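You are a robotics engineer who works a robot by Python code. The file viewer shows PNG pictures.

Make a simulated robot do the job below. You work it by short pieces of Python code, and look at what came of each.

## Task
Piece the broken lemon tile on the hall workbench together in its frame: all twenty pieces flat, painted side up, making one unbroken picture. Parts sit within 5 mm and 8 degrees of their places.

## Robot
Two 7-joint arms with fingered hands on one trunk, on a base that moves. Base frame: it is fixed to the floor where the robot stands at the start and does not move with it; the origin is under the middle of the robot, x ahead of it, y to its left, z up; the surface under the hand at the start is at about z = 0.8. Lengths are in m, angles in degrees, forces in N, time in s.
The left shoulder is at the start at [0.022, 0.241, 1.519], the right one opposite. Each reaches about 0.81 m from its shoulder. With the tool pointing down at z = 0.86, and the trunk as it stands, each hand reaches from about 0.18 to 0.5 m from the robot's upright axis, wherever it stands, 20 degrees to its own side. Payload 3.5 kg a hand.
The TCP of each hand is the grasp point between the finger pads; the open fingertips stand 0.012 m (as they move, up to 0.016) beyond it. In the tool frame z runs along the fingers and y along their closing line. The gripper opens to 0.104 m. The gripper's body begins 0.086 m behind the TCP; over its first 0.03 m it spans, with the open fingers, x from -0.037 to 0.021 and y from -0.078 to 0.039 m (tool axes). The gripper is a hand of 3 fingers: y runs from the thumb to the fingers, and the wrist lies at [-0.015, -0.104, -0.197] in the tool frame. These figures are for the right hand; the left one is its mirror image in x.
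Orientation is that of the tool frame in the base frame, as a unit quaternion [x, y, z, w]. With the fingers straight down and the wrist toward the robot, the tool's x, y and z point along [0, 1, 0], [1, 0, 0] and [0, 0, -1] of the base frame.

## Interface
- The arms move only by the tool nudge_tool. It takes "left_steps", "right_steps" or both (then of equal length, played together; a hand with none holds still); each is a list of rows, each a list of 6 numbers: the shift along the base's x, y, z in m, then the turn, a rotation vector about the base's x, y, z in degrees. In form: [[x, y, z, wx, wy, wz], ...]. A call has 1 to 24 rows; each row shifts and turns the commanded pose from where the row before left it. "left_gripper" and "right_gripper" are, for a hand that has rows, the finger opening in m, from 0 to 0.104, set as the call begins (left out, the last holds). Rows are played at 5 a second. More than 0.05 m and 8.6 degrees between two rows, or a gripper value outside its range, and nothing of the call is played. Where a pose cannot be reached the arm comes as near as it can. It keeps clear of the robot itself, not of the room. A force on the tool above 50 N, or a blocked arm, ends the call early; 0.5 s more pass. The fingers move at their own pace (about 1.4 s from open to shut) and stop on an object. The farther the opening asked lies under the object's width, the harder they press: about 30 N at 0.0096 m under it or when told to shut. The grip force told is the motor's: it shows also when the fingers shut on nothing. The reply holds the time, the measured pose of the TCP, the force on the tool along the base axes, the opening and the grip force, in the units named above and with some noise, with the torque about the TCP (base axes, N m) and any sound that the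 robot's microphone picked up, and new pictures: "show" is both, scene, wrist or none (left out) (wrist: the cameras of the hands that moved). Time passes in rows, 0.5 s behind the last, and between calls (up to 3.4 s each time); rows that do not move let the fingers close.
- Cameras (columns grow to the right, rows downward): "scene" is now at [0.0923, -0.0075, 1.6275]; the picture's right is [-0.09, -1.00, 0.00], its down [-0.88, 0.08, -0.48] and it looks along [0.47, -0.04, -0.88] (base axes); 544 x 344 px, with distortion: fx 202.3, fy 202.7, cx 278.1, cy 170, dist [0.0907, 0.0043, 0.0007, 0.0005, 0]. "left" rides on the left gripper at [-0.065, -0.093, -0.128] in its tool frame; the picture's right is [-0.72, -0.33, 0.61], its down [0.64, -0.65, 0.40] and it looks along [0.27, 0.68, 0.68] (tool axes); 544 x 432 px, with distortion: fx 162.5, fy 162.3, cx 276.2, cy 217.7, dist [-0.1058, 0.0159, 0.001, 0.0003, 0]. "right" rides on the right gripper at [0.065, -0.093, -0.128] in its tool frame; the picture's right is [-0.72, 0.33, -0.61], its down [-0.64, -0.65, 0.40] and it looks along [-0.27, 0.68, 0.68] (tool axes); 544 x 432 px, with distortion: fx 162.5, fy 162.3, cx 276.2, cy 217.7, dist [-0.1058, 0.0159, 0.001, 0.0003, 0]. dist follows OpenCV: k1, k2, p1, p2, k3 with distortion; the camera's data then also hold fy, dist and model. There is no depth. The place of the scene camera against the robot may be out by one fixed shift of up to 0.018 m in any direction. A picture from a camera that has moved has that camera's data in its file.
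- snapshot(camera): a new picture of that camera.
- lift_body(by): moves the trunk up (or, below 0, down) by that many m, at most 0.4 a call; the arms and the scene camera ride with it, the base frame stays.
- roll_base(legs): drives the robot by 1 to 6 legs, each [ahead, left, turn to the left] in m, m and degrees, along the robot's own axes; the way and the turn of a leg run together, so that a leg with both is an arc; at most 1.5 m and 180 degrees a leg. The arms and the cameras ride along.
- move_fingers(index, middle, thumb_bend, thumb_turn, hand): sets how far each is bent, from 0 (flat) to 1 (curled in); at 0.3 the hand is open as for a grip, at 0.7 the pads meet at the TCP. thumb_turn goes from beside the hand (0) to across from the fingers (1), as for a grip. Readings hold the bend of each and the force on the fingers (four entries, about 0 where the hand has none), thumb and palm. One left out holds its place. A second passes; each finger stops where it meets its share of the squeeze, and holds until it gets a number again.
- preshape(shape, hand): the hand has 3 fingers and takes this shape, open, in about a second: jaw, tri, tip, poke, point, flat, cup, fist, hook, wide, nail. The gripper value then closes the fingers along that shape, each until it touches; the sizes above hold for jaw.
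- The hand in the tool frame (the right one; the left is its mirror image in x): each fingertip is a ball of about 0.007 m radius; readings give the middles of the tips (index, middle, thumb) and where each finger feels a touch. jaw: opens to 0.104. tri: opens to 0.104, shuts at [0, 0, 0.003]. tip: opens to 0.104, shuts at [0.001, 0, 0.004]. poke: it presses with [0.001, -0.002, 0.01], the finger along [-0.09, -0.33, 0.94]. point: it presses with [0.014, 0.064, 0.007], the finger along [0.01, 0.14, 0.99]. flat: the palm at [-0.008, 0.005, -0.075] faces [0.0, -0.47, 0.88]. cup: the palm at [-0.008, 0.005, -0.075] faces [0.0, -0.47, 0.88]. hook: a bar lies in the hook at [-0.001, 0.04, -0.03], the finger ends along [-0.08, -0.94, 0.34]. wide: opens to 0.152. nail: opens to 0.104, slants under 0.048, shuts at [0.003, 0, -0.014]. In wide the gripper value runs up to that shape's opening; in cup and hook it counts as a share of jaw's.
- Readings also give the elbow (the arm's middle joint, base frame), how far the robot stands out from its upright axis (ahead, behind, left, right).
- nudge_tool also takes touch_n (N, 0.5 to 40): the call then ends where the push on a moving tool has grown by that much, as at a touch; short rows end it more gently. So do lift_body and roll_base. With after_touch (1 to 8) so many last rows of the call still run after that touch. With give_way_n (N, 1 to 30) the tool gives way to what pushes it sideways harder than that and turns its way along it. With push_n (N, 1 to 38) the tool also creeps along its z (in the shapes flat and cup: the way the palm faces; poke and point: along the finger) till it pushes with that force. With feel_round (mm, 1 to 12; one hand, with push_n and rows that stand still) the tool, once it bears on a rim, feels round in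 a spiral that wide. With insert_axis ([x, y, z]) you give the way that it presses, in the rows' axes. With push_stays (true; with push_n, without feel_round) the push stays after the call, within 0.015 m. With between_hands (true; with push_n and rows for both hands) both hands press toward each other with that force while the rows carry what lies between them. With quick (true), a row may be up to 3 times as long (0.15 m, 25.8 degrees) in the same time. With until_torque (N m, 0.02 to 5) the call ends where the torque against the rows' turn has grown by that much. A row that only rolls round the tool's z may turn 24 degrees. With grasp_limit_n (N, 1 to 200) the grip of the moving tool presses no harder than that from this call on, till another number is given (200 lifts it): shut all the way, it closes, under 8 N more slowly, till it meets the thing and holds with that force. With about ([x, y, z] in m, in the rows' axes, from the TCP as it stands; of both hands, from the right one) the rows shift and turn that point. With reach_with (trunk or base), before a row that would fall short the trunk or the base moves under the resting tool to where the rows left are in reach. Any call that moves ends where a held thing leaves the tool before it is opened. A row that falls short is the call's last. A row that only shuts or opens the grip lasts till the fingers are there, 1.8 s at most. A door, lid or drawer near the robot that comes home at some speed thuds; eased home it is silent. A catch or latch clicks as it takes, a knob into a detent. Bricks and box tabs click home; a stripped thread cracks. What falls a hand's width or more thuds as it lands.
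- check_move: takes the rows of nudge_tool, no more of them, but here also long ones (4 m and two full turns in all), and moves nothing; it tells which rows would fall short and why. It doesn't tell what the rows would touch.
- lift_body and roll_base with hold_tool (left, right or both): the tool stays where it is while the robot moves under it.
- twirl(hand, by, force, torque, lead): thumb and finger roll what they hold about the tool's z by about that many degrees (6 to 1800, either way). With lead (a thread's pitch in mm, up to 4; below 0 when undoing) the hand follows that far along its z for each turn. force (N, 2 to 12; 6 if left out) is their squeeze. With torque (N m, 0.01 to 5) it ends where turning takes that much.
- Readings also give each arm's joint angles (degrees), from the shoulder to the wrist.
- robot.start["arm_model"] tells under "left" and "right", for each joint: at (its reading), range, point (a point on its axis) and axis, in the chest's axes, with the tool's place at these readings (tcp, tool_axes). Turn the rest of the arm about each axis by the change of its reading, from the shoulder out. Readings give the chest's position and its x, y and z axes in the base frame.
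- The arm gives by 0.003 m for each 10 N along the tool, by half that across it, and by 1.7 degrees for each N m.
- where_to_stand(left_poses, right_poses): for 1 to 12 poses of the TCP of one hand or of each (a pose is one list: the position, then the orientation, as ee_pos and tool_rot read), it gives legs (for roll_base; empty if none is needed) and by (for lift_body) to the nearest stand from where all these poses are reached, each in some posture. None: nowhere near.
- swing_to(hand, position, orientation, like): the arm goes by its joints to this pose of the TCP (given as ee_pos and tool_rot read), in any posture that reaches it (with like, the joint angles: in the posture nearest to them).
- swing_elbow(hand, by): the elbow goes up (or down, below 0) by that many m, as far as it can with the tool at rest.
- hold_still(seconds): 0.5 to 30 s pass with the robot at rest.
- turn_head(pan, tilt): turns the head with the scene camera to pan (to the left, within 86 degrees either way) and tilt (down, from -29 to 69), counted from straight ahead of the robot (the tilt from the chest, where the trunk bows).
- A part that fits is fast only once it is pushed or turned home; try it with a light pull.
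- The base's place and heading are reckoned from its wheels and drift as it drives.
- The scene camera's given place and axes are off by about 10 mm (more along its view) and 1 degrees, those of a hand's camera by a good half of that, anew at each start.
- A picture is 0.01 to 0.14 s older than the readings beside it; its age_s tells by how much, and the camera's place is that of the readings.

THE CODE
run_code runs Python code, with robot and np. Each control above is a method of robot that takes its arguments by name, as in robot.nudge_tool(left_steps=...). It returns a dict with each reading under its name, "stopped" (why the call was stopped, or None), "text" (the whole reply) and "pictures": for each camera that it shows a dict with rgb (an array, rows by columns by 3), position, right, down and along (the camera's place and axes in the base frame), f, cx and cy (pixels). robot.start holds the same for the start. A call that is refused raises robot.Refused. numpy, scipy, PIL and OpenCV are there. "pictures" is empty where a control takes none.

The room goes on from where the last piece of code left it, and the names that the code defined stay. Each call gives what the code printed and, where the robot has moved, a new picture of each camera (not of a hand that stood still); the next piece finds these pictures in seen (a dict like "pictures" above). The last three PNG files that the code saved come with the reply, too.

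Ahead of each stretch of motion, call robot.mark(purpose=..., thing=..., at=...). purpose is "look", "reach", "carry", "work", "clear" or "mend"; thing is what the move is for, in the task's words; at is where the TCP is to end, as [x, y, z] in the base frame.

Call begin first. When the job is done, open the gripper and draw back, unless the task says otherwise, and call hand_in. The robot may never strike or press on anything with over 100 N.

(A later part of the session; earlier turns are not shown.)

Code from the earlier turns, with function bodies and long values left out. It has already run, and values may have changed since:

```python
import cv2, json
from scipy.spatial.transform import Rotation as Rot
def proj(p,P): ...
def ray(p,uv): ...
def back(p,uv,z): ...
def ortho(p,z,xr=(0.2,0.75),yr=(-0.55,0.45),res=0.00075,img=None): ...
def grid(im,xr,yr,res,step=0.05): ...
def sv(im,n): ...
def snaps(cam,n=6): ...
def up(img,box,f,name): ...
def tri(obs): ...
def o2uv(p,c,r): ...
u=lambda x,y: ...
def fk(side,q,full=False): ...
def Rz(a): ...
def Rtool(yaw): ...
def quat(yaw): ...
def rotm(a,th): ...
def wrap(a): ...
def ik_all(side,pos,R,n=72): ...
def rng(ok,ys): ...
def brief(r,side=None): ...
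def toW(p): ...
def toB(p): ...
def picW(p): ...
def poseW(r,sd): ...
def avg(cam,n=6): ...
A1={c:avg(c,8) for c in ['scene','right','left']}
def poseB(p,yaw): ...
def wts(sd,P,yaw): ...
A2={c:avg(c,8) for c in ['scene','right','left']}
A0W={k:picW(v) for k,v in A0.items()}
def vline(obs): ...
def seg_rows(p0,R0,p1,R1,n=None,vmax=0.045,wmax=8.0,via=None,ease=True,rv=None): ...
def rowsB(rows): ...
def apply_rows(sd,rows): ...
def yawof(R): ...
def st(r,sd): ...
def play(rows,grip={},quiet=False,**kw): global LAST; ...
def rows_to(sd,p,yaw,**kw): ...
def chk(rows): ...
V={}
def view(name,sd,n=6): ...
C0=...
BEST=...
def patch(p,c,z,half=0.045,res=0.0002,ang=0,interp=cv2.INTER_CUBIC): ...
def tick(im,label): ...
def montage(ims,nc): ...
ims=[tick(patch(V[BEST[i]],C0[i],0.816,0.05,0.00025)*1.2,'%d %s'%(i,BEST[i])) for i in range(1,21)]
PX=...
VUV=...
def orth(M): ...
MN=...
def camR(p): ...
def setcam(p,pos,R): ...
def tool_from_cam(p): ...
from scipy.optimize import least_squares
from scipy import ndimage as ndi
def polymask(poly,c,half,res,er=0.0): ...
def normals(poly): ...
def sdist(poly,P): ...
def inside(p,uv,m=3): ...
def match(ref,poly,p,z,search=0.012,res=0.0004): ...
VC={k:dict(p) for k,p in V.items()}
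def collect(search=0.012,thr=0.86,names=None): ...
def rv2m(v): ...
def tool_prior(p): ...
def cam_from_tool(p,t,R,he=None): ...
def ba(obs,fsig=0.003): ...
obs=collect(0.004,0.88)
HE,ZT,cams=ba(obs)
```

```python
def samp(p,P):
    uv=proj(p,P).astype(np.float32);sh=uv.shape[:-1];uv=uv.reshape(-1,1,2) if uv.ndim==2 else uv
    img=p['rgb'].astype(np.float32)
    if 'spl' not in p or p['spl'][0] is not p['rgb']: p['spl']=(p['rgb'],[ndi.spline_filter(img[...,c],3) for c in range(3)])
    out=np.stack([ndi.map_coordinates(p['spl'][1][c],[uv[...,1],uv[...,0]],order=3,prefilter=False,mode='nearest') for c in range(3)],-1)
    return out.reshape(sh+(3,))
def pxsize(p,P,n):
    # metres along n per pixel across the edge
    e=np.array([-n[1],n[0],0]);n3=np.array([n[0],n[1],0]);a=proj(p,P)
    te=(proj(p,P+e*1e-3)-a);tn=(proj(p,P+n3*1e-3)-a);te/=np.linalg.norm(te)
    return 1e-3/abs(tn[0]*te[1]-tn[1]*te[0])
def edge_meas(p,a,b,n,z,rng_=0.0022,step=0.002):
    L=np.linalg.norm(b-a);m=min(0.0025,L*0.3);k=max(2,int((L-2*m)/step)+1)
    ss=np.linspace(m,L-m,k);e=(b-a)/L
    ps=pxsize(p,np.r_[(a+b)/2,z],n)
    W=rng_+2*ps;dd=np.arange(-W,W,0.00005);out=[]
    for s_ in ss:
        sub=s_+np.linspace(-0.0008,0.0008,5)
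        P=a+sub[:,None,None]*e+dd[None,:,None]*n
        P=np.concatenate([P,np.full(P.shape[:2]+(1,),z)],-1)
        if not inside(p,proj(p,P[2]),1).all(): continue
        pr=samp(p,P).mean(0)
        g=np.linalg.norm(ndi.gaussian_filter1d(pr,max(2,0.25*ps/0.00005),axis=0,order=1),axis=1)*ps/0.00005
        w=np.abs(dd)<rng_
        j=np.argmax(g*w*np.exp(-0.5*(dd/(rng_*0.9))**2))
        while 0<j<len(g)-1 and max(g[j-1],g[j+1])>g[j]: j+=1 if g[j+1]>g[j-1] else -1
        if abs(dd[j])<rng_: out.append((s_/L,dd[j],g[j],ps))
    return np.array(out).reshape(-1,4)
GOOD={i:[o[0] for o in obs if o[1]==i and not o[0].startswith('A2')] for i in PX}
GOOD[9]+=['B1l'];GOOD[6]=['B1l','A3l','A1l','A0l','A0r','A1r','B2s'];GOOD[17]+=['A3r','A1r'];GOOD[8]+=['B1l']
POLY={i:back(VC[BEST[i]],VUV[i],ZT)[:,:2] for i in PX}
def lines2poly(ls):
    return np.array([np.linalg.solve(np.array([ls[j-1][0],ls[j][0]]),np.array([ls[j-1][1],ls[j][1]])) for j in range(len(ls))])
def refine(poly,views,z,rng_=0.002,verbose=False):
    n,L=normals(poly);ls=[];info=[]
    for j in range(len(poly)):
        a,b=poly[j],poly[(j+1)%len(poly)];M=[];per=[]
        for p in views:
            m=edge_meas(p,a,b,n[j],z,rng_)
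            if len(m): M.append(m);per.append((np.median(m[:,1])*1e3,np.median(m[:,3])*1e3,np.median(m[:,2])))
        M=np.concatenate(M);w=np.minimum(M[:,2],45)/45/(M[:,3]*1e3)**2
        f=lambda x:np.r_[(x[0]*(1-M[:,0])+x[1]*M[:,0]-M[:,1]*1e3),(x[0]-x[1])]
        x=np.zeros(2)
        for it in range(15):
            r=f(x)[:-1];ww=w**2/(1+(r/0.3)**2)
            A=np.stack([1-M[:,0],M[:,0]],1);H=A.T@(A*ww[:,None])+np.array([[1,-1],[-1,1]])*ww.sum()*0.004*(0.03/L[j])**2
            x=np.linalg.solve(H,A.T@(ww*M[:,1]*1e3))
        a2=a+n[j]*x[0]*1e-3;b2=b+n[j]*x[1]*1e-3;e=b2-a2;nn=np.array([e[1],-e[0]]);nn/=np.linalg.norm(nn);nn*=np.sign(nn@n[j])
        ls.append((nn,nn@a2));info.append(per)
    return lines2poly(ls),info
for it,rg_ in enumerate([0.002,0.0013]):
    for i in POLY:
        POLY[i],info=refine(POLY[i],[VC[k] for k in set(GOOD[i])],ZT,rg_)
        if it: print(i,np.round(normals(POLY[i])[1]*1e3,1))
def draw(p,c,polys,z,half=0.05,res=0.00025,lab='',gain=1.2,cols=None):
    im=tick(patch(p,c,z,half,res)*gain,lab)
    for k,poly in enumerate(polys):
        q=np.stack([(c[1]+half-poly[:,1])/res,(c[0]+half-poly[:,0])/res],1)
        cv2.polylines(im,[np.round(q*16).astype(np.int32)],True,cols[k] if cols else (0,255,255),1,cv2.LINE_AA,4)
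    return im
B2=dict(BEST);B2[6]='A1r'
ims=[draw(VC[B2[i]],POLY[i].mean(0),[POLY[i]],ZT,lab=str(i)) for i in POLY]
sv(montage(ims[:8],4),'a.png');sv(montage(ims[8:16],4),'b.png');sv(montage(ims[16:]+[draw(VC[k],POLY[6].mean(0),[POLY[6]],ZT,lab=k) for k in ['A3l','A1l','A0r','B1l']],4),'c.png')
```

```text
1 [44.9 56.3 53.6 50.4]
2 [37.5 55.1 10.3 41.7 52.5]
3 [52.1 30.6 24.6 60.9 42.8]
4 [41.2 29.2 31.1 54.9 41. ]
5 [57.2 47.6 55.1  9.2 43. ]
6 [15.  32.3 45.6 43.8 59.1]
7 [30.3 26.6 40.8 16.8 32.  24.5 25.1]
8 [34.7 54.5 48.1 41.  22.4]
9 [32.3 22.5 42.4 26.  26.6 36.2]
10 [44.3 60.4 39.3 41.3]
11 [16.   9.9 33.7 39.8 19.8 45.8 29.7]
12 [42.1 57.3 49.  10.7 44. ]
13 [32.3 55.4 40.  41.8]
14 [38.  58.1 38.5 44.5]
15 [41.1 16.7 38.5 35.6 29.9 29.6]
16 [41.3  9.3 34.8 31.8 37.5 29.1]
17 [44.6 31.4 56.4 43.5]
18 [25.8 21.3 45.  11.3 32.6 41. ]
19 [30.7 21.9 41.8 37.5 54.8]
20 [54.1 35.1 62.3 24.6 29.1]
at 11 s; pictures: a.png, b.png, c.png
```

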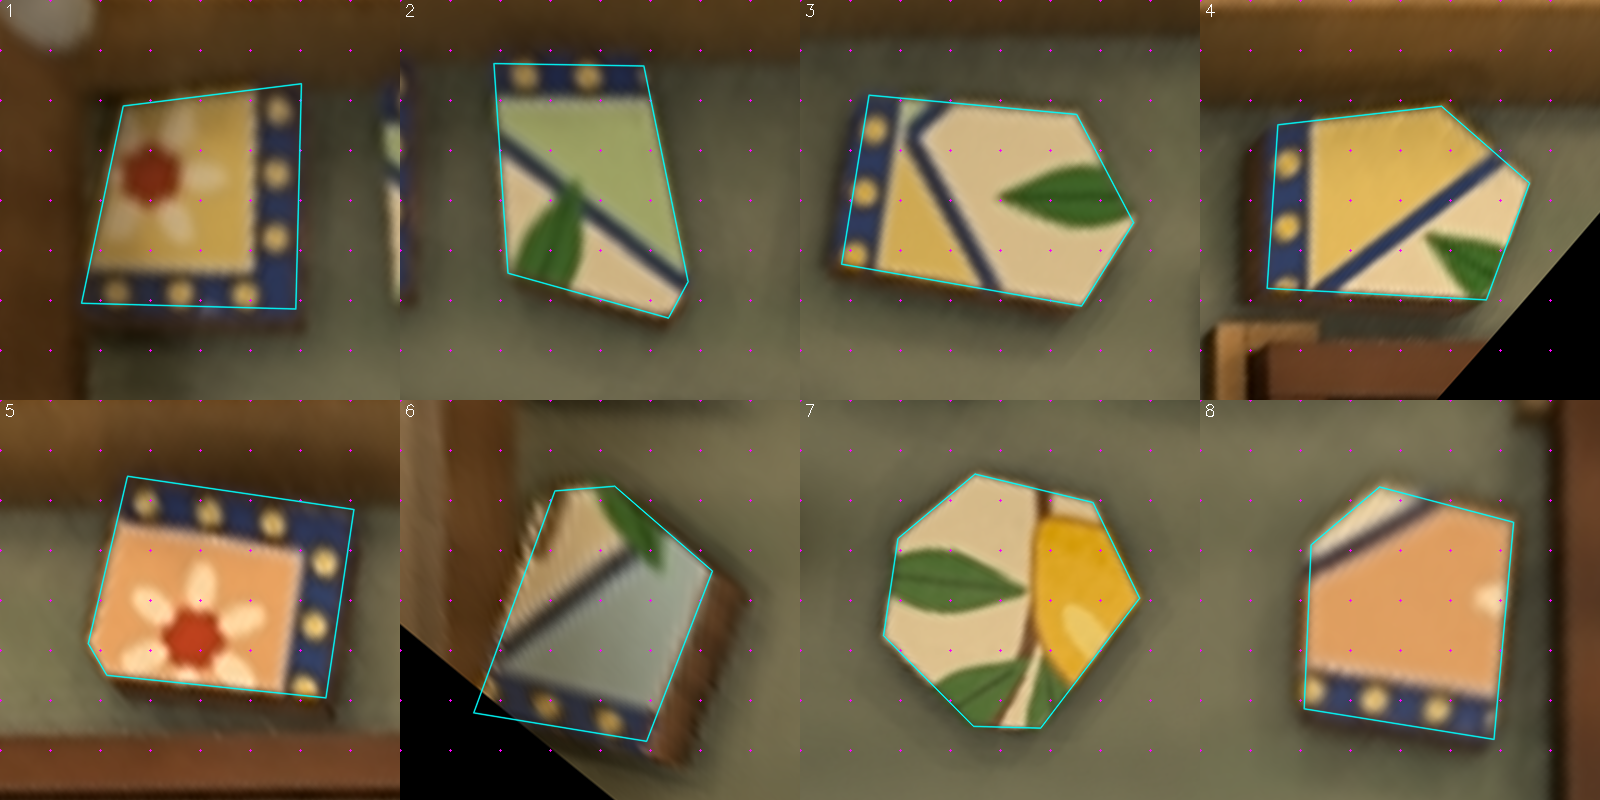

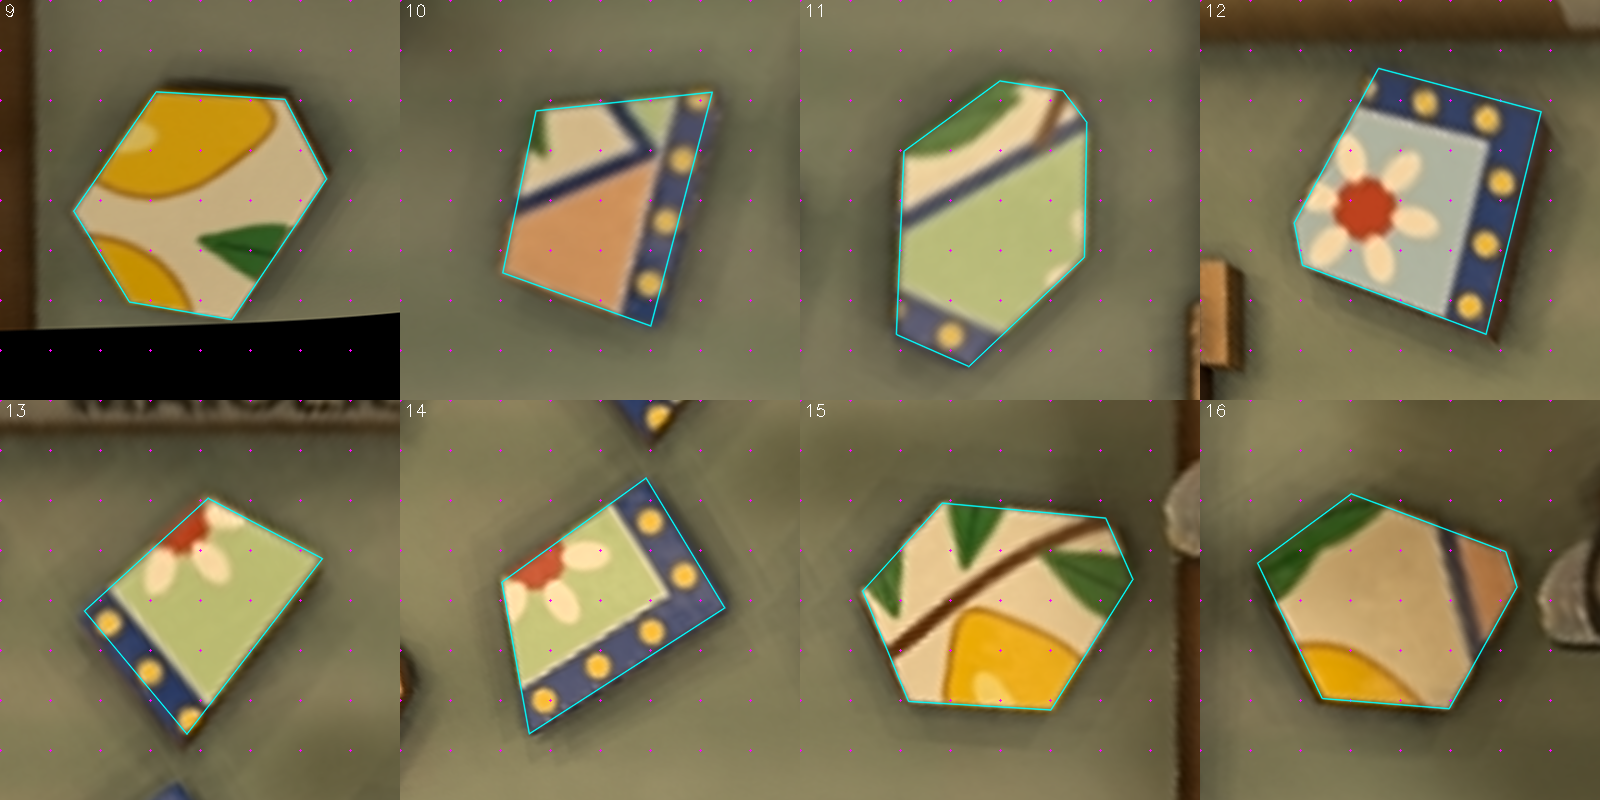

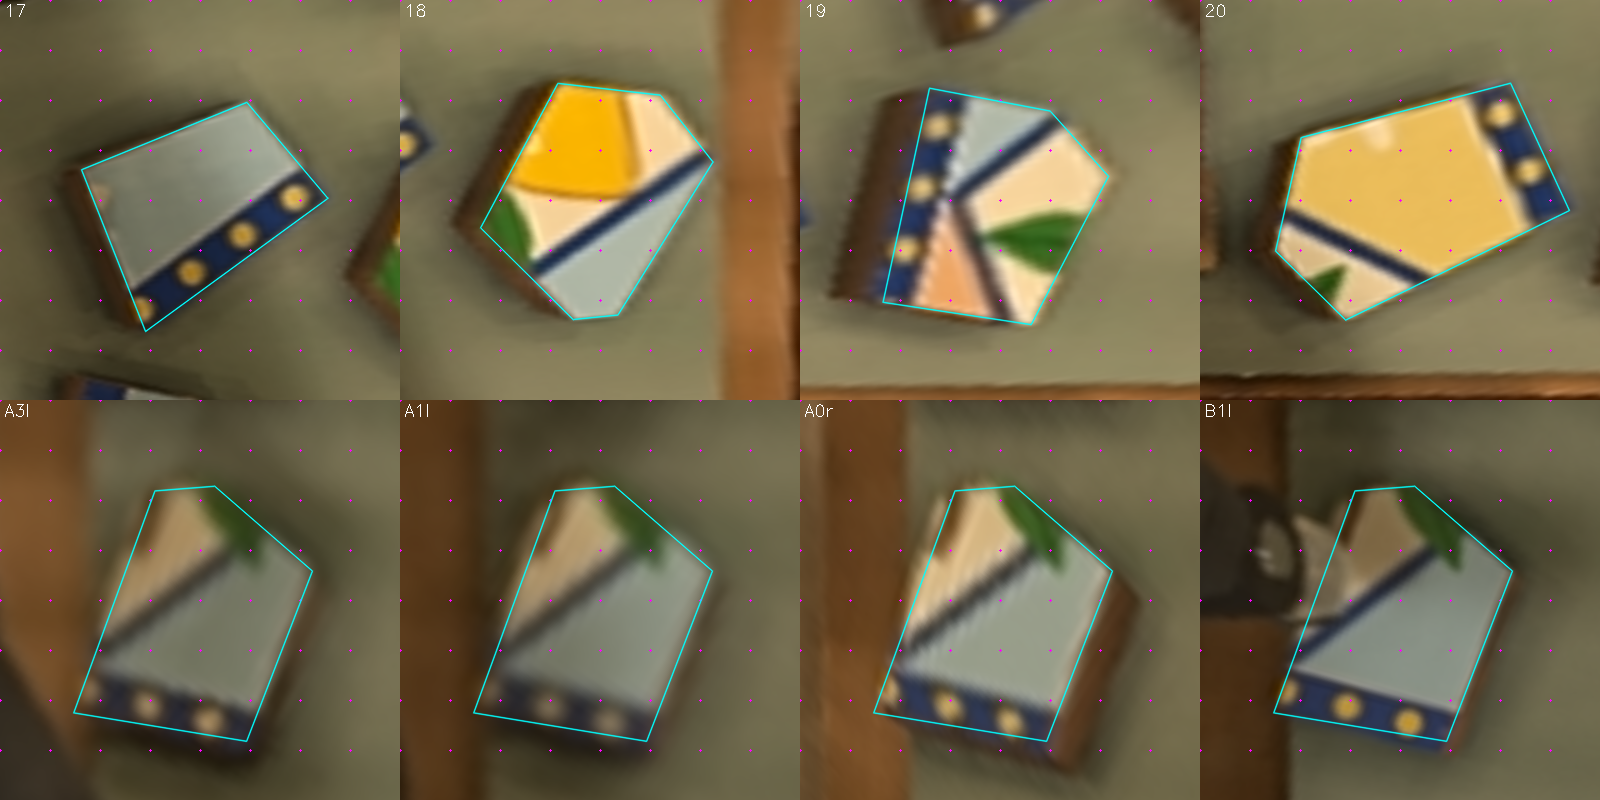

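```python
BE={1:[1,2],2:[0],3:[4],4:[4],5:[0,1],6:[3],8:[2],10:[1],11:[4],12:[0,1],13:[2],14:[0,1],17:[2],19:[4],20:[1]}
def poly2lines(poly):
    n,L=normals(poly);return [(n[j],n[j]@poly[j]) for j in range(len(poly))]
def fit_line(a,b,n,views,z,rg,reg=0.004):
    M=np.concatenate([edge_meas(p,a,b,n,z,rg) for p in views]);w=np.minimum(M[:,2],45)/45/(M[:,3]*1e3)**2
    x=np.full(2,np.median(M[:,1])*1e3);A=np.stack([1-M[:,0],M[:,0]],1);L=np.linalg.norm(b-a)
    for it in range(15):
        r=A@x-M[:,1]*1e3;ww=w**2/(1+(r/0.25)**2)
        x=np.linalg.solve(A.T@(A*ww[:,None])+np.array([[1,-1],[-1,1]])*ww.sum()*reg*(0.03/L)**2,A.T@(ww*M[:,1]*1e3))
    a2=a+n*x[0]*1e-3;b2=b+n*x[1]*1e-3;e=b2-a2;nn=np.array([e[1],-e[0]]);nn/=np.linalg.norm(nn);nn*=np.sign(nn@n)
    return nn,nn@a2
P_hand={i:back(VC[BEST[i]],VUV[i],ZT)[:,:2] for i in PX}
INNER={}
for i in BE:
    ls=poly2lines(POLY[i]);lh=poly2lines(P_hand[i])
    for j in BE[i]: ls[j]=(lh[j][0],lh[j][1]-0.0098)
    vs=[VC[k] for k in set(GOOD[i])]
    for rg in (0.003,0.0015,0.001):
        pl=lines2poly(ls)
        for j in BE[i]: ls[j]=fit_line(pl[j],pl[(j+1)%len(pl)],ls[j][0],vs,ZT,rg,0.001)
    INNER[i]={j:ls[j] for j in BE[i]}
    if len(BE[i])==2: print(i,'corner angle',np.degrees(np.arccos(ls[BE[i][0]][0]@ls[BE[i][1]][0])))
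import matplotlib; matplotlib.use('Agg')
```

```text
1 corner angle 90.58217085035388
5 corner angle 89.49715987062244
12 corner angle 89.93700981957295
14 corner angle 90.86747209852126
Traceback (most recent call last):
  File "code20", line 24, in <module>
    import matplotlib; matplotlib.use('Agg')
    ^^^^^^^^^^^^^^^^^
ModuleNotFoundError: No module named 'matplotlib'
at 11 s; pictures: none, as the robot has not moved
```

```python
def profile(p,a,b,n,z,d0,d1,m=0.004):
    L=np.linalg.norm(b-a);e=(b-a)/L;ss=np.arange(m,L-m,0.0005);dd=np.arange(d0,d1,0.0001)
    P=a+ss[:,None,None]*e+dd[None,:,None]*n;P=np.concatenate([P,np.full(P.shape[:2]+(1,),z)],-1)
    return dd,np.median(samp(p,P),0)
def plot(curves,name=None,W=520,H=260,ymax=220,title=''):
    im=np.full((H,W,3),255,np.uint8)
    x0=min(c[0].min() for c in curves);x1=max(c[0].max() for c in curves)
    for t in np.arange(np.ceil(x0),x1,1.0):
        X=int((t-x0)/(x1-x0)*(W-1));cv2.line(im,(X,0),(X,H),(225,225,225),1);cv2.putText(im,'%d'%t,(X-4,H-3),0,0.33,(0,0,0),1)
    for x,y,col in curves:
        q=np.stack([(x-x0)/(x1-x0)*(W-1),(1-y/ymax)*(H-15)],1);cv2.polylines(im,[np.round(q*16).astype(np.int32)],False,col,1,cv2.LINE_AA,4)
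    cv2.putText(im,title,(5,14),0,0.5,(0,0,0),1)
    return im
def rgbplot(dd,pr,title,**k): return plot([(dd*1e3,pr[:,c],col) for c,col in enumerate([(220,0,0),(0,150,0),(0,0,220)])],title=title,**k)
ims=[]
for i,j,k in [(10,1,'A3l'),(11,4,'A3l'),(14,1,'B2r'),(14,0,'B2r'),(17,2,'B1r'),(20,1,'A3r'),(12,0,'B2r'),(12,1,'B2r'),(13,2,'B2r')]:
    ls=poly2lines(POLY[i])
    for jj in BE[i]: ls[jj]=INNER[i][jj]
    pl=lines2poly(ls);a,b=pl[j],pl[(j+1)%len(pl)]
    dd,pr=profile(VC[k],a,b,ls[j][0],ZT,-0.004,0.018,0.003);ims.append(rgbplot(dd,pr,'%d %s'%(i,k)))
sv(montage(ims,3),'a.png')
FX=(0.30,0.57);FY=(-0.16,0.15)
sv(montage([grid(ortho(VC[k],ZT,FX,FY,0.0004)*1.3,FX,FY,0.0004) for k in ['A3r','A3l','B1r','B2s']],2),'b.png')
```

```text
at 11 s; pictures: a.png, b.png
```

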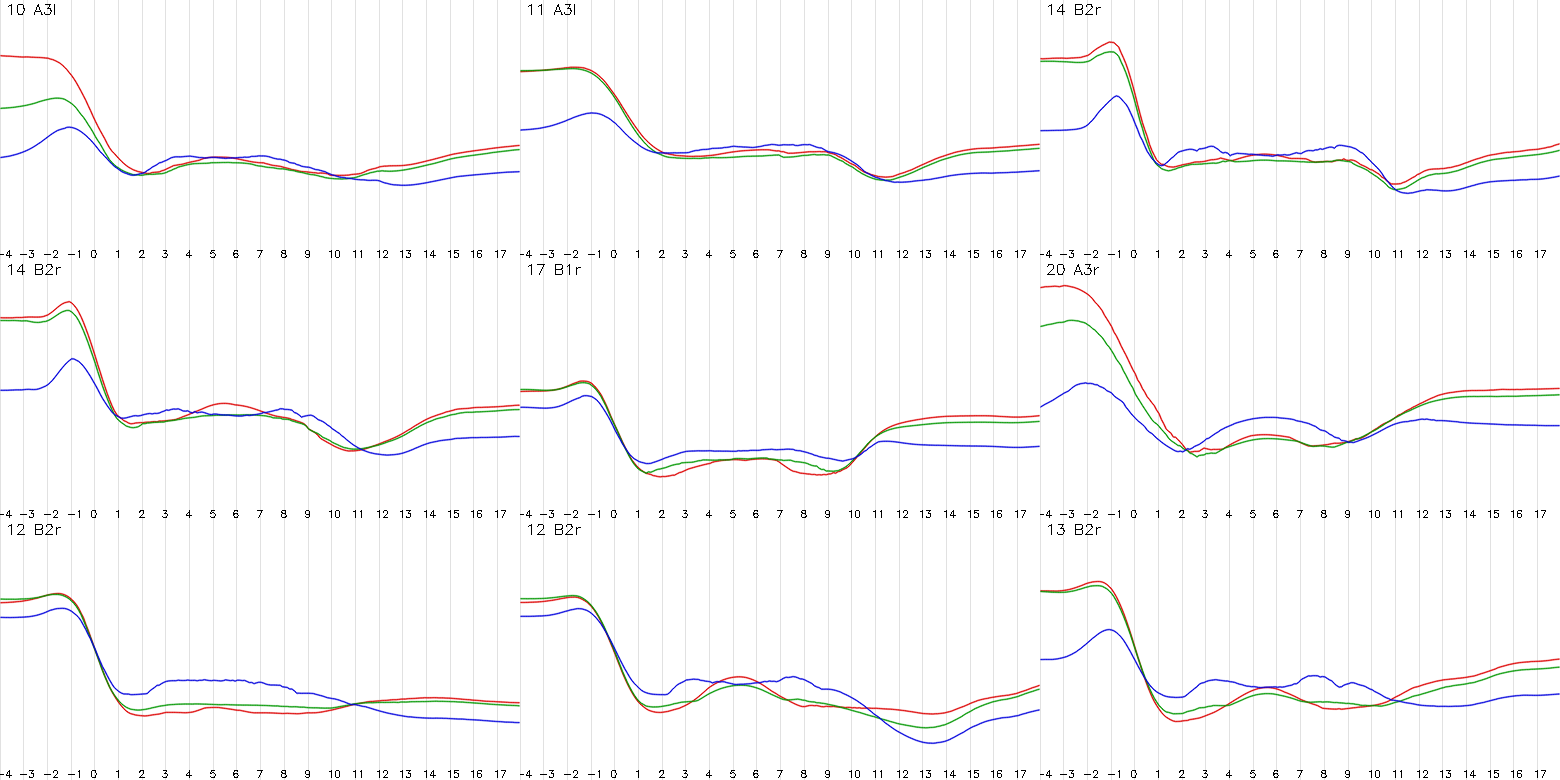

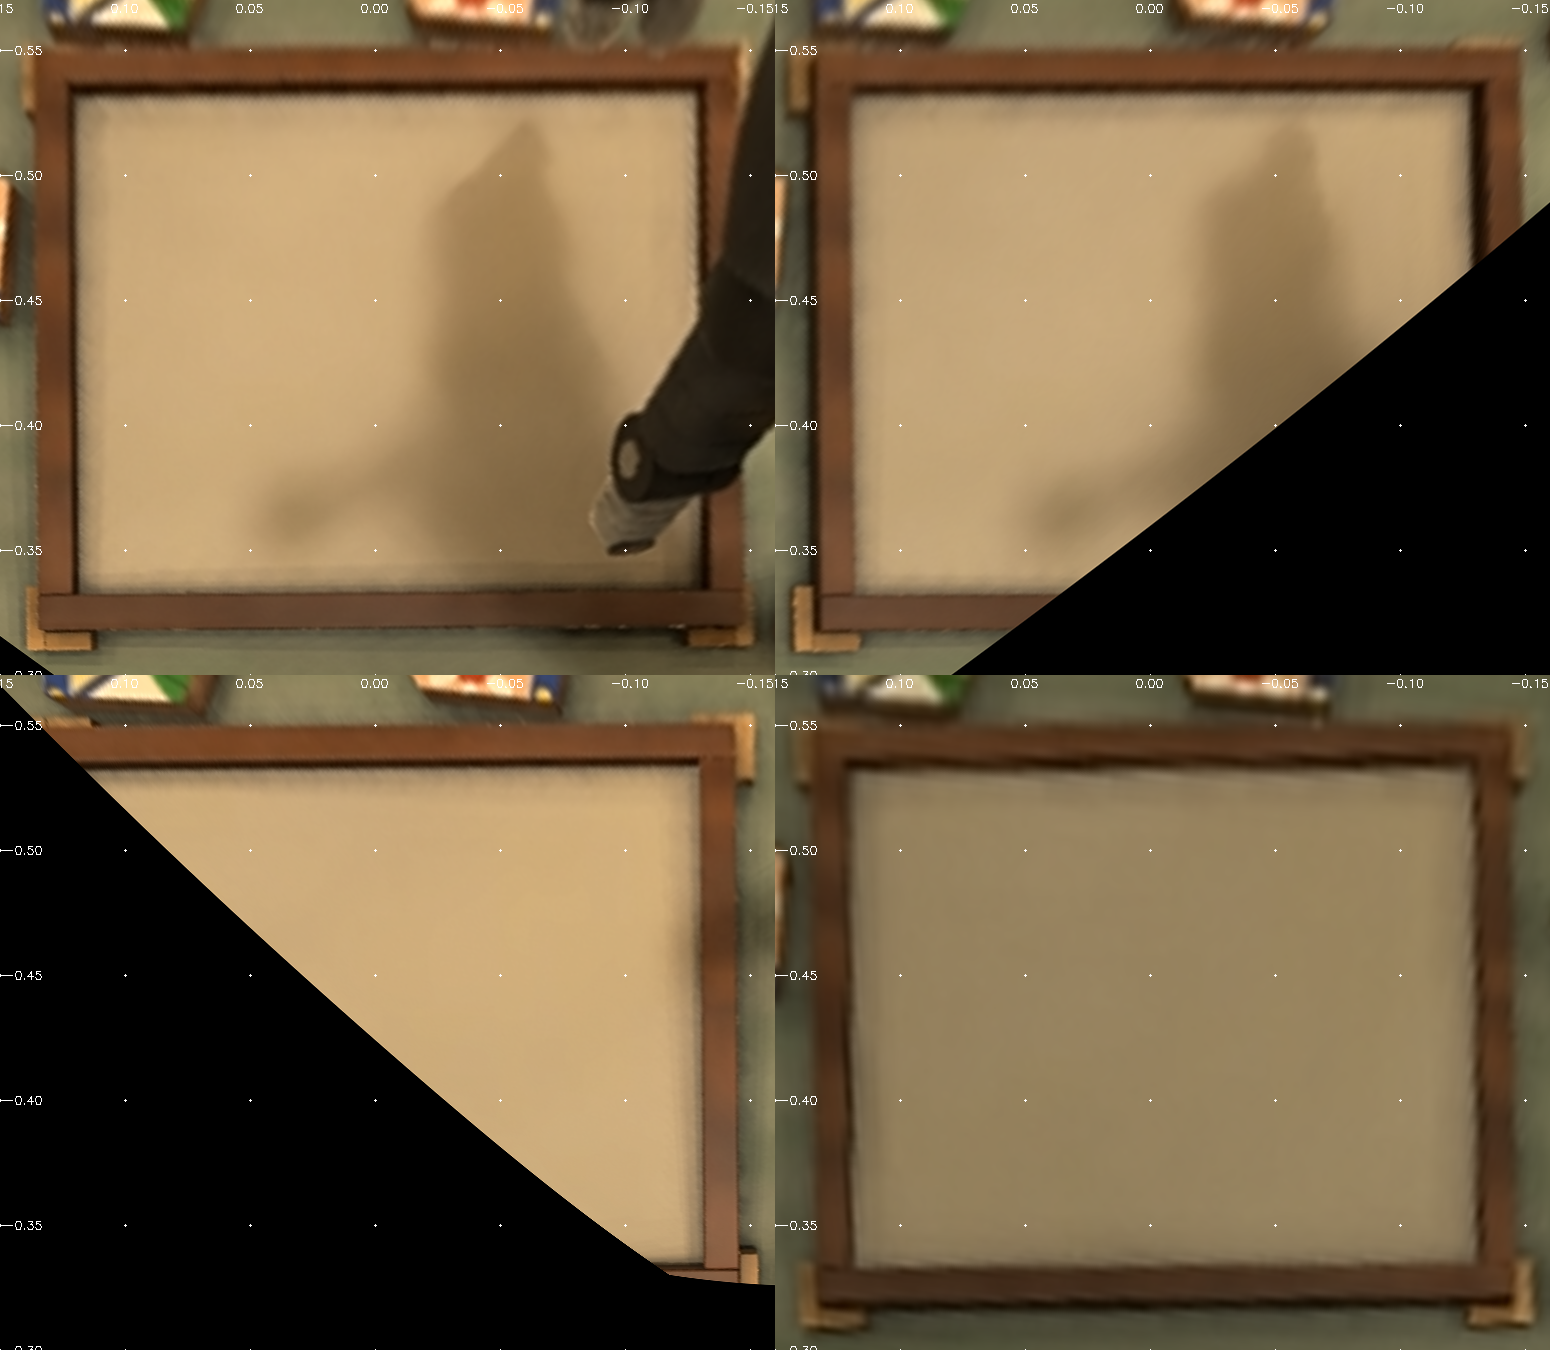

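```python
WB=0.0103
for i in BE:
    ls=poly2lines(POLY[i])
    for j in BE[i]: ls[j]=(INNER[i][j][0],INNER[i][j][1]+WB)
    POLY[i]=lines2poly(ls)
# frame: inner boundary pixels
FV=['A0r','A1r','A3r','A0l','A1l','A3l','B1r','B1l','B2r','B2s']
rect=np.array([[0.534,0.120],[0.536,-0.131],[0.334,-0.131],[0.332,0.120]])
n4,_=normals(rect);FO=[]
for k in FV:
    p=VC[k]
    for j in range(4):
        a,b=rect[j],rect[(j+1)%4]
        m=edge_meas(p,a+(b-a)*0.02,b-(b-a)*0.02,n4[j],ZT,0.005,0.004)
        m=m[m[:,2]>15]
        if len(m)<5: continue
        P=a+(b-a)*(0.02+0.96*m[:,:1])+m[:,1:2]*n4[j]
        FO.append((k,j,proj(p,np.c_[P,np.full(len(P),ZT)]),m[:,3]))
def rectof(x):
    c,ang,hx,hy=x[:2],x[2],x[3],x[4];R=Rz(np.degrees(ang))[:2,:2]
    return c+np.array([[hx,hy],[hx,-hy],[-hx,-hy],[-hx,hy]])@R.T
def fres(x,show=False):
    rc=rectof(x);n,_=normals(rc);out=[]
    for k,j,uv,ps in FO:
        p=VC[k];ins=(p['position'][:2]-rc[j])@n[j]<0
        P=back(p,uv,x[5] if ins else x[6])[:,:2];r=((P-rc[j])@n[j]+x[7]*ps)/ps
        if show: print(k,j,ins,len(r),'%.2f px %.2f mm'%(np.median(r),np.median(r*ps)*1e3))
        out.append(r/0.1)
    return np.concatenate(out+[[x[7]/0.1]])
sol=least_squares(fres,[0.434,-0.005,0.007,0.101,0.126,0.816,0.821,0],loss='cauchy',x_scale=0.001);fres(sol.x,True);FR=sol.x;print(FR, 'ZT',ZT)
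ims=[]
for i,j,k in [(19,4,'A3r'),(20,4,'A3r'),(17,3,'B1r'),(18,5,'B1r'),(4,2,'B1r'),(6,2,'A0r'),(4,4,'B1l'),(8,1,'A3r'),(2,3,'B1l')]:
    pl=POLY[i];n,L=normals(pl);a,b=pl[j],pl[(j+1)%len(pl)]
    tn=(VC[k]['position'][:2]-(a+b)/2)@n[j]/(VC[k]['position'][2]-ZT)
    dd,pr=profile(VC[k],a,b,n[j],ZT,-0.004*tn,0.018*tn,0.007);ims.append(rgbplot(dd/tn,pr,'%d %s tan %.2f'%(i,k,tn)))
sv(montage(ims,3),'a.png')
```

```text
A0r 0 True 59 0.02 px 0.08 mm
A0r 1 True 41 -0.13 px -0.41 mm
A0r 2 False 53 -0.05 px -0.09 mm
A0r 3 True 48 0.09 px 0.17 mm
A1r 0 True 59 0.00 px 0.01 mm
A1r 1 True 45 -0.07 px -0.15 mm
A1r 2 False 59 -0.06 px -0.08 mm
A1r 3 True 48 -0.02 px -0.04 mm
A3r 0 True 59 0.04 px 0.11 mm
A3r 1 True 33 -0.07 px -0.15 mm
A3r 2 False 55 -0.13 px -0.13 mm
A3r 3 True 48 -0.01 px -0.02 mm
A0l 0 True 59 0.00 px 0.01 mm
A0l 1 True 44 -0.02 px -0.07 mm
A0l 2 False 50 0.35 px 0.55 mm
A0l 3 False 48 -0.01 px -0.02 mm
A1l 0 True 59 -0.01 px -0.02 mm
A1l 1 True 26 0.11 px 0.21 mm
A1l 2 False 30 0.10 px 0.11 mm
A1l 3 False 48 0.05 px 0.10 mm
A3l 0 True 59 0.08 px 0.21 mm
A3l 1 True 15 -0.02 px -0.03 mm
A3l 2 False 17 0.28 px 0.20 mm
A3l 3 False 48 -0.04 px -0.07 mm
B1r 0 True 58 -0.06 px -0.09 mm
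B1r 1 False 48 0.03 px 0.03 mm
B2s 0 True 59 -0.06 px -0.22 mm
B2s 1 True 48 -0.04 px -0.12 mm
B2s 2 False 59 0.09 px 0.25 mm
B2s 3 True 48 -0.12 px -0.32 mm
[ 0.4335 -0.0051  0.0074  0.1005  0.1255  0.8201  0.8239  0.1969] ZT 0.8214698259266582
at 11 s; pictures: a.png
```

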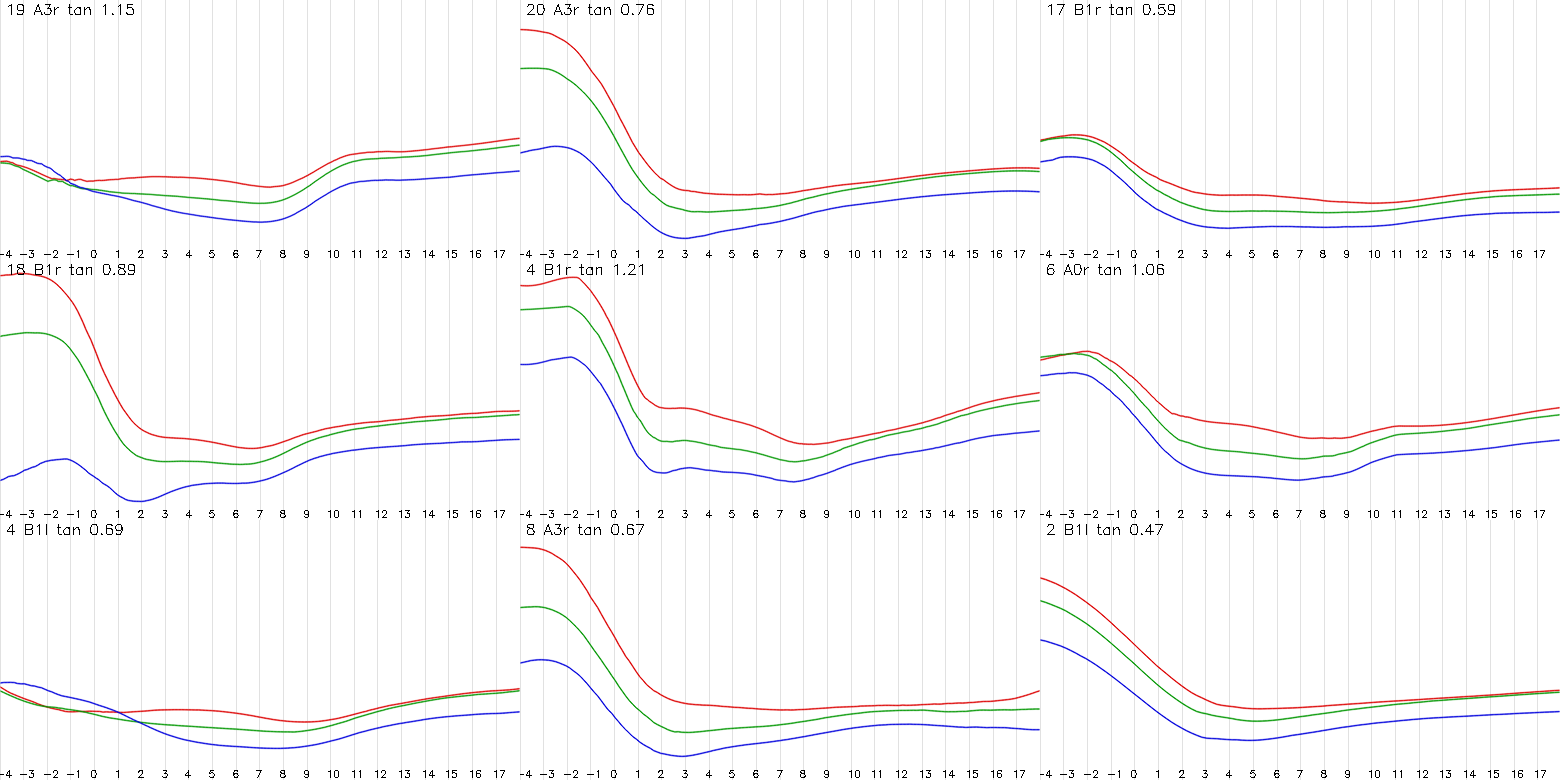

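```python
def centroid(poly):
    x,y=poly.T;x1,y1=np.roll(x,-1),np.roll(y,-1);c=x*y1-x1*y;A=c.sum()/2
    return np.array([((x+x1)*c).sum(),((y+y1)*c).sum()])/(6*A),abs(A)
CEN={i:centroid(POLY[i])[0] for i in POLY};SH={i:POLY[i]-CEN[i] for i in POLY}
print('area',sum(centroid(POLY[i])[1] for i in POLY)*1e6,'perim',sum(normals(POLY[i])[1].sum() for i in POLY)*1e3)
def R2(a): a=np.radians(a);return np.array([[np.cos(a),-np.sin(a)],[np.sin(a),np.cos(a)]])
def place(i,pose): return SH[i]@R2(pose[2]).T+pose[:2]
def ang(v): return np.degrees(np.arctan2(v[1],v[0]))
ring=[1,20,3,2,13,14,11,10,5,8,19,17,12,6,4]
LAY={}
# tile axes: x far, y left; piece 1 at far-left corner, its second border edge along the far side
side_ang={0:0,1:-90,2:180,3:90};sidx=3;SIDE={}
for i in ring:
    for m,j in enumerate(BE[i]):
        if m==1: sidx=(sidx+1)%4
        SIDE[(i,j)]=sidx
def edge(i,j,pose=None):
    pl=SH[i] if pose is None else place(i,pose);return pl[j%len(pl)],pl[(j+1)%len(pl)]
PAIRS=[]
for k,i in enumerate(ring):
    j=BE[i][0];n,_=normals(SH[i]);a=wrap(side_ang[SIDE[(i,j)]]-ang(n[j]))
    pl=SH[i]@R2(a).T
    if k==0: t=np.array([0.1,0.125])-pl[2]
    else:
        pv=ring[k-1];t=place(pv,LAY[pv])[(BE[pv][-1]+1)%len(SH[pv])]-pl[j]
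    LAY[i]=np.r_[t,a]
    nx=ring[(k+1)%len(ring)];PAIRS.append((i,(BE[i][-1]+1)%len(SH[i]),nx,(BE[nx][0]-1)%len(SH[nx])))
def render(LAY,res=0.00025,ext=(0.11,0.135),rot=0,outline=True):
    xs=np.arange(ext[0],-ext[0],-res);ys=np.arange(ext[1],-ext[1],-res);Y,X=np.meshgrid(ys,xs);P=np.stack([X,Y],-1)@R2(rot)
    im=np.zeros(X.shape+(3,),np.float32)
    for i,ps in LAY.items():
        Q=(P-ps[:2])@R2(ps[2]);m=sdist(SH[i],Q)<0
        k='A3l' if i==6 else BEST[i]
        im[m]=samp(VC[k],np.c_[Q[m]+CEN[i],np.full(m.sum(),ZT)])*1.2
    im=np.clip(im,0,255).astype(np.uint8)
    for i,ps in LAY.items():
        c=R2(rot)@ps[:2];cv2.putText(im,str(i),(int((ext[1]-c[1])/res)-10,int((ext[0]-c[0])/res)+8),0,0.8,(0,0,0),2)
    return im
def auto_pairs(LAY,tol=0.005):
    out=[];ids=list(LAY)
    for a in ids:
        for b in ids:
            if a>=b: continue
            for j in range(len(SH[a])):
                for k in range(len(SH[b])):
                    a0,a1=edge(a,j,LAY[a]);b0,b1=edge(b,k,LAY[b])
                    if np.linalg.norm(a0-b1)<tol and np.linalg.norm(a1-b0)<tol: out.append((a,j,b,k))
    return out
todo=[7,9,15,16,18]
while todo:
    best=[]
    used={(a,j) for a,j,b,k in auto_pairs(LAY,0.007)}|{(b,k) for a,j,b,k in auto_pairs(LAY,0.007)}
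    free=[(a,j,)+edge(a,j,LAY[a]) for a in LAY for j in range(len(SH[a])) if (a,j) not in used and j not in BE.get(a,[])]
    for i in todo:
        for k in range(len(SH[i])):
            b0,b1=edge(i,k)
            for a,j,a0,a1 in free:
                if abs(np.linalg.norm(a1-a0)-np.linalg.norm(b1-b0))>0.004: continue
                an=wrap(ang(a0-a1)-ang(b1-b0));ps=np.r_[(a0+a1)/2-R2(an)@(b0+b1)/2,an];pl=place(i,ps);sc=0
                for kk in range(len(pl)):
                    d=min(np.linalg.norm(pl[kk]-f[3])+np.linalg.norm(pl[(kk+1)%len(pl)]-f[2]) for f in free);sc+=np.exp(-(d/0.008)**2)
                best.append((sc,i,ps))
    best.sort(key=lambda t:-t[0]);print([(round(b[0],2),b[1]) for b in best[:6]])
    LAY[best[0][1]]=best[0][2];todo.remove(best[0][1])
sv(render(LAY),'a.png')
```

```text
area 48775.25943353205 perim 3873.203016782869
[(np.float64(3.96), 18), (np.float64(3.93), 18), (np.float64(3.92), 18), (np.float64(3.81), 16), (np.float64(3.74), 16), (np.float64(3.66), 16)]
[(np.float64(4.37), 7), (np.float64(4.37), 7), (np.float64(4.32), 7), (np.float64(4.27), 7), (np.float64(3.81), 16), (np.float64(3.74), 16)]
[(np.float64(3.93), 9), (np.float64(3.93), 9), (np.float64(3.9), 9), (np.float64(3.9), 9), (np.float64(3.86), 15), (np.float64(3.84), 15)]
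[(np.float64(4.83), 15), (np.float64(4.78), 15), (np.float64(4.78), 15), (np.float64(4.72), 16), (np.float64(4.7), 15), (np.float64(4.7), 16)]
[(np.float64(5.7), 16), (np.float64(5.66), 16), (np.float64(5.64), 16), (np.float64(5.49), 16), (np.float64(5.35), 16), (np.float64(5.17), 16)]
at 11 s; pictures: a.png
```

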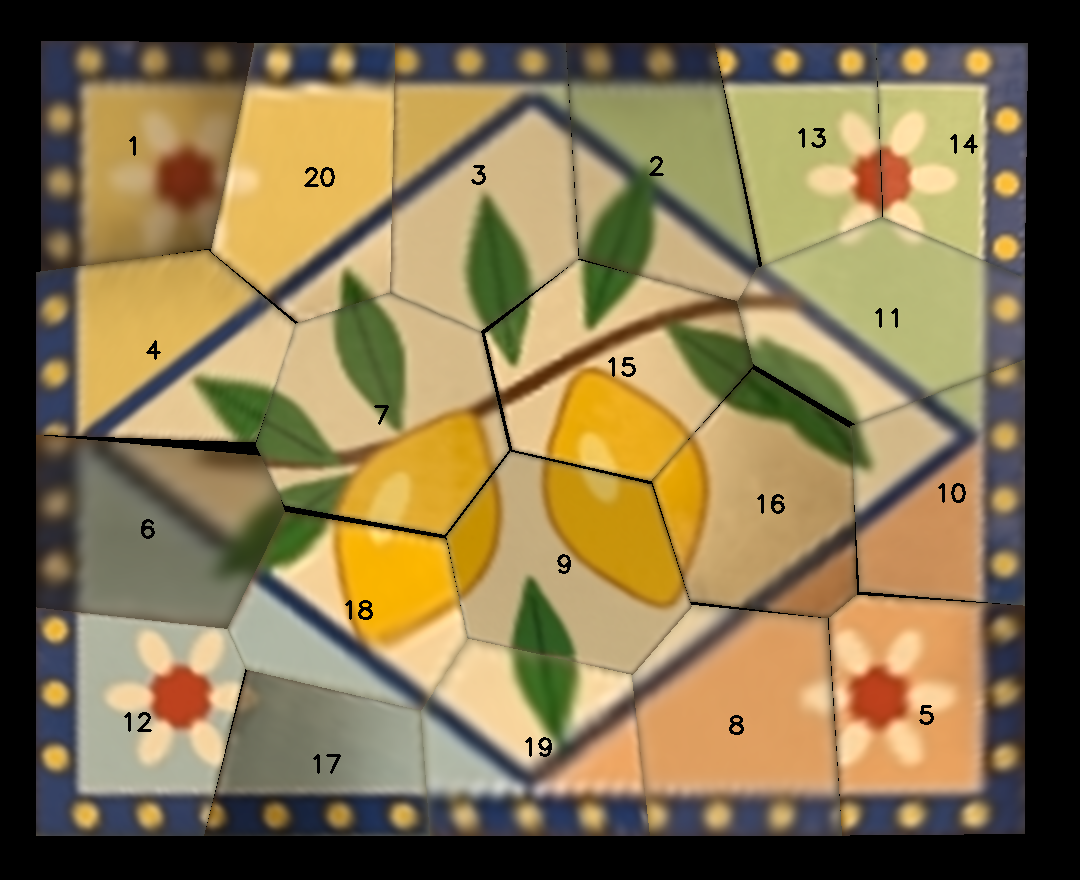

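```python
# piece 6: its left edge had caught the painted twig; re-measure it from the true outline
ls=poly2lines(POLY[6]);a=POLY[6][4];b=POLY[6][0]+np.array([0,0.0035])
e=b-a;n=np.array([e[1],-e[0]]);n/=np.linalg.norm(n);n*=np.sign(n[1])
ls[4]=fit_line(a,b,n,[VC[k] for k in ['A3l','A1l','A0l','A0r','A1r','B2s']],ZT,0.0018)
POLY[6]=lines2poly(ls);SH[6]=POLY[6]-CEN[6];print(normals(POLY[6])[1])
PAIRS=auto_pairs(LAY,0.007);print(len(PAIRS),sum(len(SH[i]) for i in SH)-19)
ids=sorted(SH)
def fit_layout(LAY,show=True,fixg=None):
    def un(x): return {i:x[3+3*k:6+3*k]*[1e-3,1e-3,1] for k,i in enumerate(ids)}
    def res(x,show=False):
        L=un(x);g,hx,hy=x[:3];PL={i:place(i,L[i])*1e3 for i in ids};NN={i:normals(PL[i])[0] for i in ids};out=[]
        for a,j,b,k in PAIRS:
            a0,a1=PL[a][j],PL[a][(j+1)%len(PL[a])];b0,b1=PL[b][k],PL[b][(k+1)%len(PL[b])]
            n=(NN[a][j]-NN[b][k])/2;d=np.array([(b1-a0)@n,(b0-a1)@n]);ln=np.linalg.norm(a1-a0)
            out+=[(d.mean()-g)/0.12,(d[0]-d[1])/0.3]
            if show: print((a,b),'L %.0f'%ln,np.round(d,2),end='; ')
        for (i,j),sd in SIDE.items():
            n=R2(side_ang[sd])[:,0];h=hx if sd%2==0 else hy
            d=np.array([h-PL[i][j]@n,h-PL[i][(j+1)%len(PL[i])]@n]);out+=[d.mean()/0.1,(d[0]-d[1])/0.3]
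            if show: print('B',i,np.round(d,2),end='; ')
        if fixg is not None: out.append((g-fixg)/0.001)
        return np.array(out)
    x=np.r_[0.7,100,125,np.concatenate([LAY[i]*[1e3,1e3,1] for i in ids])]
    sol=least_squares(res,x,loss='soft_l1')
    if show: res(sol.x,True)
    print('\ngap, size',sol.x[0],2*sol.x[1:3],'cost',sol.cost)
    return un(sol.x),sol.x[:3]
for g in (0,0.5,1.0,1.5): fit_layout(LAY,False,g)
LAY,gg=fit_layout(LAY)
# painted dots
def dots(i):
    p=VC[BEST[i]];c=CEN[i];half=0.046;res=0.0002;im=patch(p,c,ZT,half,res);n=im.shape[0];t=half-np.arange(n)*res;Y,X=np.meshgrid(t,t);Q=np.stack([X,Y],-1);out=[]
    for j in BE[i]:
        nn,dd=INNER[i][j];d=(Q+c)@nn-dd;band=(d>0.0015)&(d<0.0098)&(sdist(SH[i],Q)<0.001)
        v=im[...,0]+im[...,1];lo,hi=np.percentile(v[band],[20,98]);m=band&(v>lo+0.45*(hi-lo));lab,k=ndi.label(m)
        for l in range(1,k+1):
            w=(lab==l)*(v-lo-0.45*(hi-lo));q=(Q*w[...,None]).sum((0,1))/w.sum()
            nb=normals(SH[i])[0];ds=q@nb.T-(SH[i]*nb).sum(1);ds[BE[i]]=-1
            if (lab==l).sum()*res*res>12e-6 and ds.max()<-0.004: out.append((j,q))
    return out
DOT={i:dots(i) for i in BE}
for sd in range(4):
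    L=[]
    for i in BE:
        for j,q in DOT[i]:
            if SIDE[(i,j)]==sd: w=(R2(LAY[i][2])@q+LAY[i][:2])*1e3;L.append((round(w[1-sd%2],2),round(w[sd%2],2),i))
    L.sort();print(sd,[(float(a),float(b),c) for a,b,c in L]);print('  within',[round(b[0]-a[0],2) for a,b in zip(L,L[1:]) if a[2]==b[2]]);print('  across',[round(b[0]-a[0],2) for a,b in zip(L,L[1:]) if a[2]!=b[2]])
```

```text
[0.0188 0.0323 0.0485 0.0427 0.0563]
42 84

gap, size 4.240183195406076e-06 [197.727  247.0081] cost 53.142742753714124

gap, size 0.4999910455301695 [199.1188 249.032 ] cost 54.42355547057308

gap, size 0.9999808664644413 [200.5027 251.0402] cost 61.63510624498313

gap, size 1.499974856956528 [201.8818 252.9894] cost 72.84736290920932
(1, 20) L 52 [ 0.54 -0.25]; (1, 4) L 44 [0.09 0.12]; (3, 20) L 63 [0.08 0.18]; (3, 7) L 25 [0.3  0.01]; (3, 15) L 31 [-0.    0.49]; (2, 3) L 54 [0.06 0.09]; (2, 13) L 57 [0.01 0.38]; (2, 11) L 10 [-0.13 -0.37]; (2, 15) L 42 [0.05 0.29]; (13, 14) L 44 [0.03 0.31]; (11, 13) L 34 [0.35 0.06]; (11, 14) L 39 [0.19 0.24]; (11, 15) L 16 [0.37 0.17]; (11, 16) L 30 [0.87 0.72]; (10, 11) L 47 [-0.05  0.12]; (10, 16) L 41 [ 0.4  -0.19]; (5, 10) L 42 [ 0.37 -0.26]; (5, 8) L 54 [-0.03  0.13]; (5, 16) L 9 [0.14 0.3 ]; (8, 19) L 41 [0.13 0.22]; (8, 9) L 22 [-0.61 -0.58]; (8, 16) L 35 [0.47 0.43]; (17, 19) L 31 [0.19 0.17]; (17, 18) L 45 [0.13 0.22]; (12, 17) L 44 [0.25 0.12]; (12, 18) L 11 [0.37 0.06]; (6, 12) L 48 [-0.18 -0.03]; (6, 18) L 32 [ 0.13 -0.04]; (6, 7) L 19 [-0.94  1.01]; (4, 20) L 29 [-0.   0.2]; (4, 6) L 55 [-0.21 -0.12]; (4, 7) L 31 [0.28 0.5 ]; (18, 19) L 21 [0.1  0.23]; (7, 20) L 25 [-0.01  0.2 ]; (7, 18) L 41 [0.19 0.45]; (7, 9) L 27 [0.05 0.01]; (7, 15) L 30 [0.48 0.16]; (9, 19) L 42 [0.24 0.18]; (9, 18) L 26 [0.11 0.09]; (9, 15) L 36 [0.19 0.16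]; (9, 16) L 32 [0.06 0.21]; (15, 16) L 39 [0.11 0.4 ]; B 1 [-0.02  0.  ]; B 1 [-0.31  0.25]; B 20 [-0.07 -0.06]; B 3 [ 0.35 -0.25]; B 2 [ 0.17 -0.25]; B 13 [0.08 0.  ]; B 14 [ 0.09 -0.01]; B 14 [-0.34  0.4 ]; B 11 [0.1  0.01]; B 10 [-0.02 -0.11]; B 5 [-0.13  0.08]; B 5 [ 0.1  -0.13]; B 8 [-0.09  0.13]; B 19 [0.02 0.08]; B 17 [ 0.11 -0.07]; B 12 [-0.17  0.01]; B 12 [-0.03  0.15]; B 6 [-0.33 -0.36]; B 4 [ 0.3  -0.16]; 
gap, size 0.1507983309116466 [198.1458 247.6116] cost 52.82440002595947
0 [(-111.72, 94.18, 14), (-95.8, 94.43, 14), (-79.81, 94.26, 13), (-63.93, 94.32, 13), (-32.15, 94.32, 2), (-16.33, 94.39, 2), (-0.1, 94.39, 3), (15.82, 94.3, 3), (47.75, 94.45, 20), (63.68, 94.38, 20), (79.41, 94.34, 1), (95.51, 94.25, 1), (111.6, 94.38, 1)]
  within [np.float64(15.92), np.float64(15.88), np.float64(15.82), np.float64(15.92), np.float64(15.93), np.float64(16.1), np.float64(16.09)]
  across [np.float64(15.99), np.float64(31.78), np.float64(16.23), np.float64(31.93), np.float64(15.73)]
1 [(-79.82, -118.76, 5), (-63.73, -118.86, 5), (-47.54, -118.69, 5), (-31.88, -118.95, 10), (-15.8, -118.8, 10), (0.07, -118.85, 10), (32.24, -119.3, 11), (47.8, -118.65, 14), (63.75, -118.87, 14), (79.69, -119.03, 14)]
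  within [np.float64(16.09), np.float64(16.19), np.float64(16.08), np.float64(15.87), np.float64(15.95), np.float64(15.94)]
  across [np.float64(15.66), np.float64(32.17), np.float64(15.56)]
2 [(-111.14, -94.24, 5), (-95.36, -94.32, 5), (-62.98, -94.21, 8), (-47.06, -94.11, 8), (-15.53, -94.21, 19), (0.4, -94.11, 19), (16.34, -94.16, 19), (31.97, -93.97, 17), (47.81, -94.02, 17), (63.81, -94.07, 17), (95.36, -94.12, 12), (111.29, -94.08, 12)]
  within [np.float64(15.78), np.float64(15.92), np.float64(15.93), np.float64(15.94), np.float64(15.84), np.float64(16.0), np.float64(15.93)]
  across [np.float64(32.38), np.float64(31.53), np.float64(15.63), np.float64(31.55)]
3 [(-79.57, 118.94, 12), (-63.63, 118.88, 12), (-47.67, 118.79, 12), (-32.03, 119.32, 6), (-16.08, 119.3, 6), (15.92, 118.87, 4), (31.76, 119.11, 4), (47.99, 119.05, 1), (63.9, 118.89, 1), (79.94, 118.92, 1)]
  within [np.float64(15.94), np.float64(15.96), np.float64(15.95), np.float64(15.84), np.float64(15.91), np.float64(16.04)]
  across [np.float64(15.64), np.float64(32.0), np.float64(16.23)]
at 11 s; pictures: none, as the robot has not moved
```

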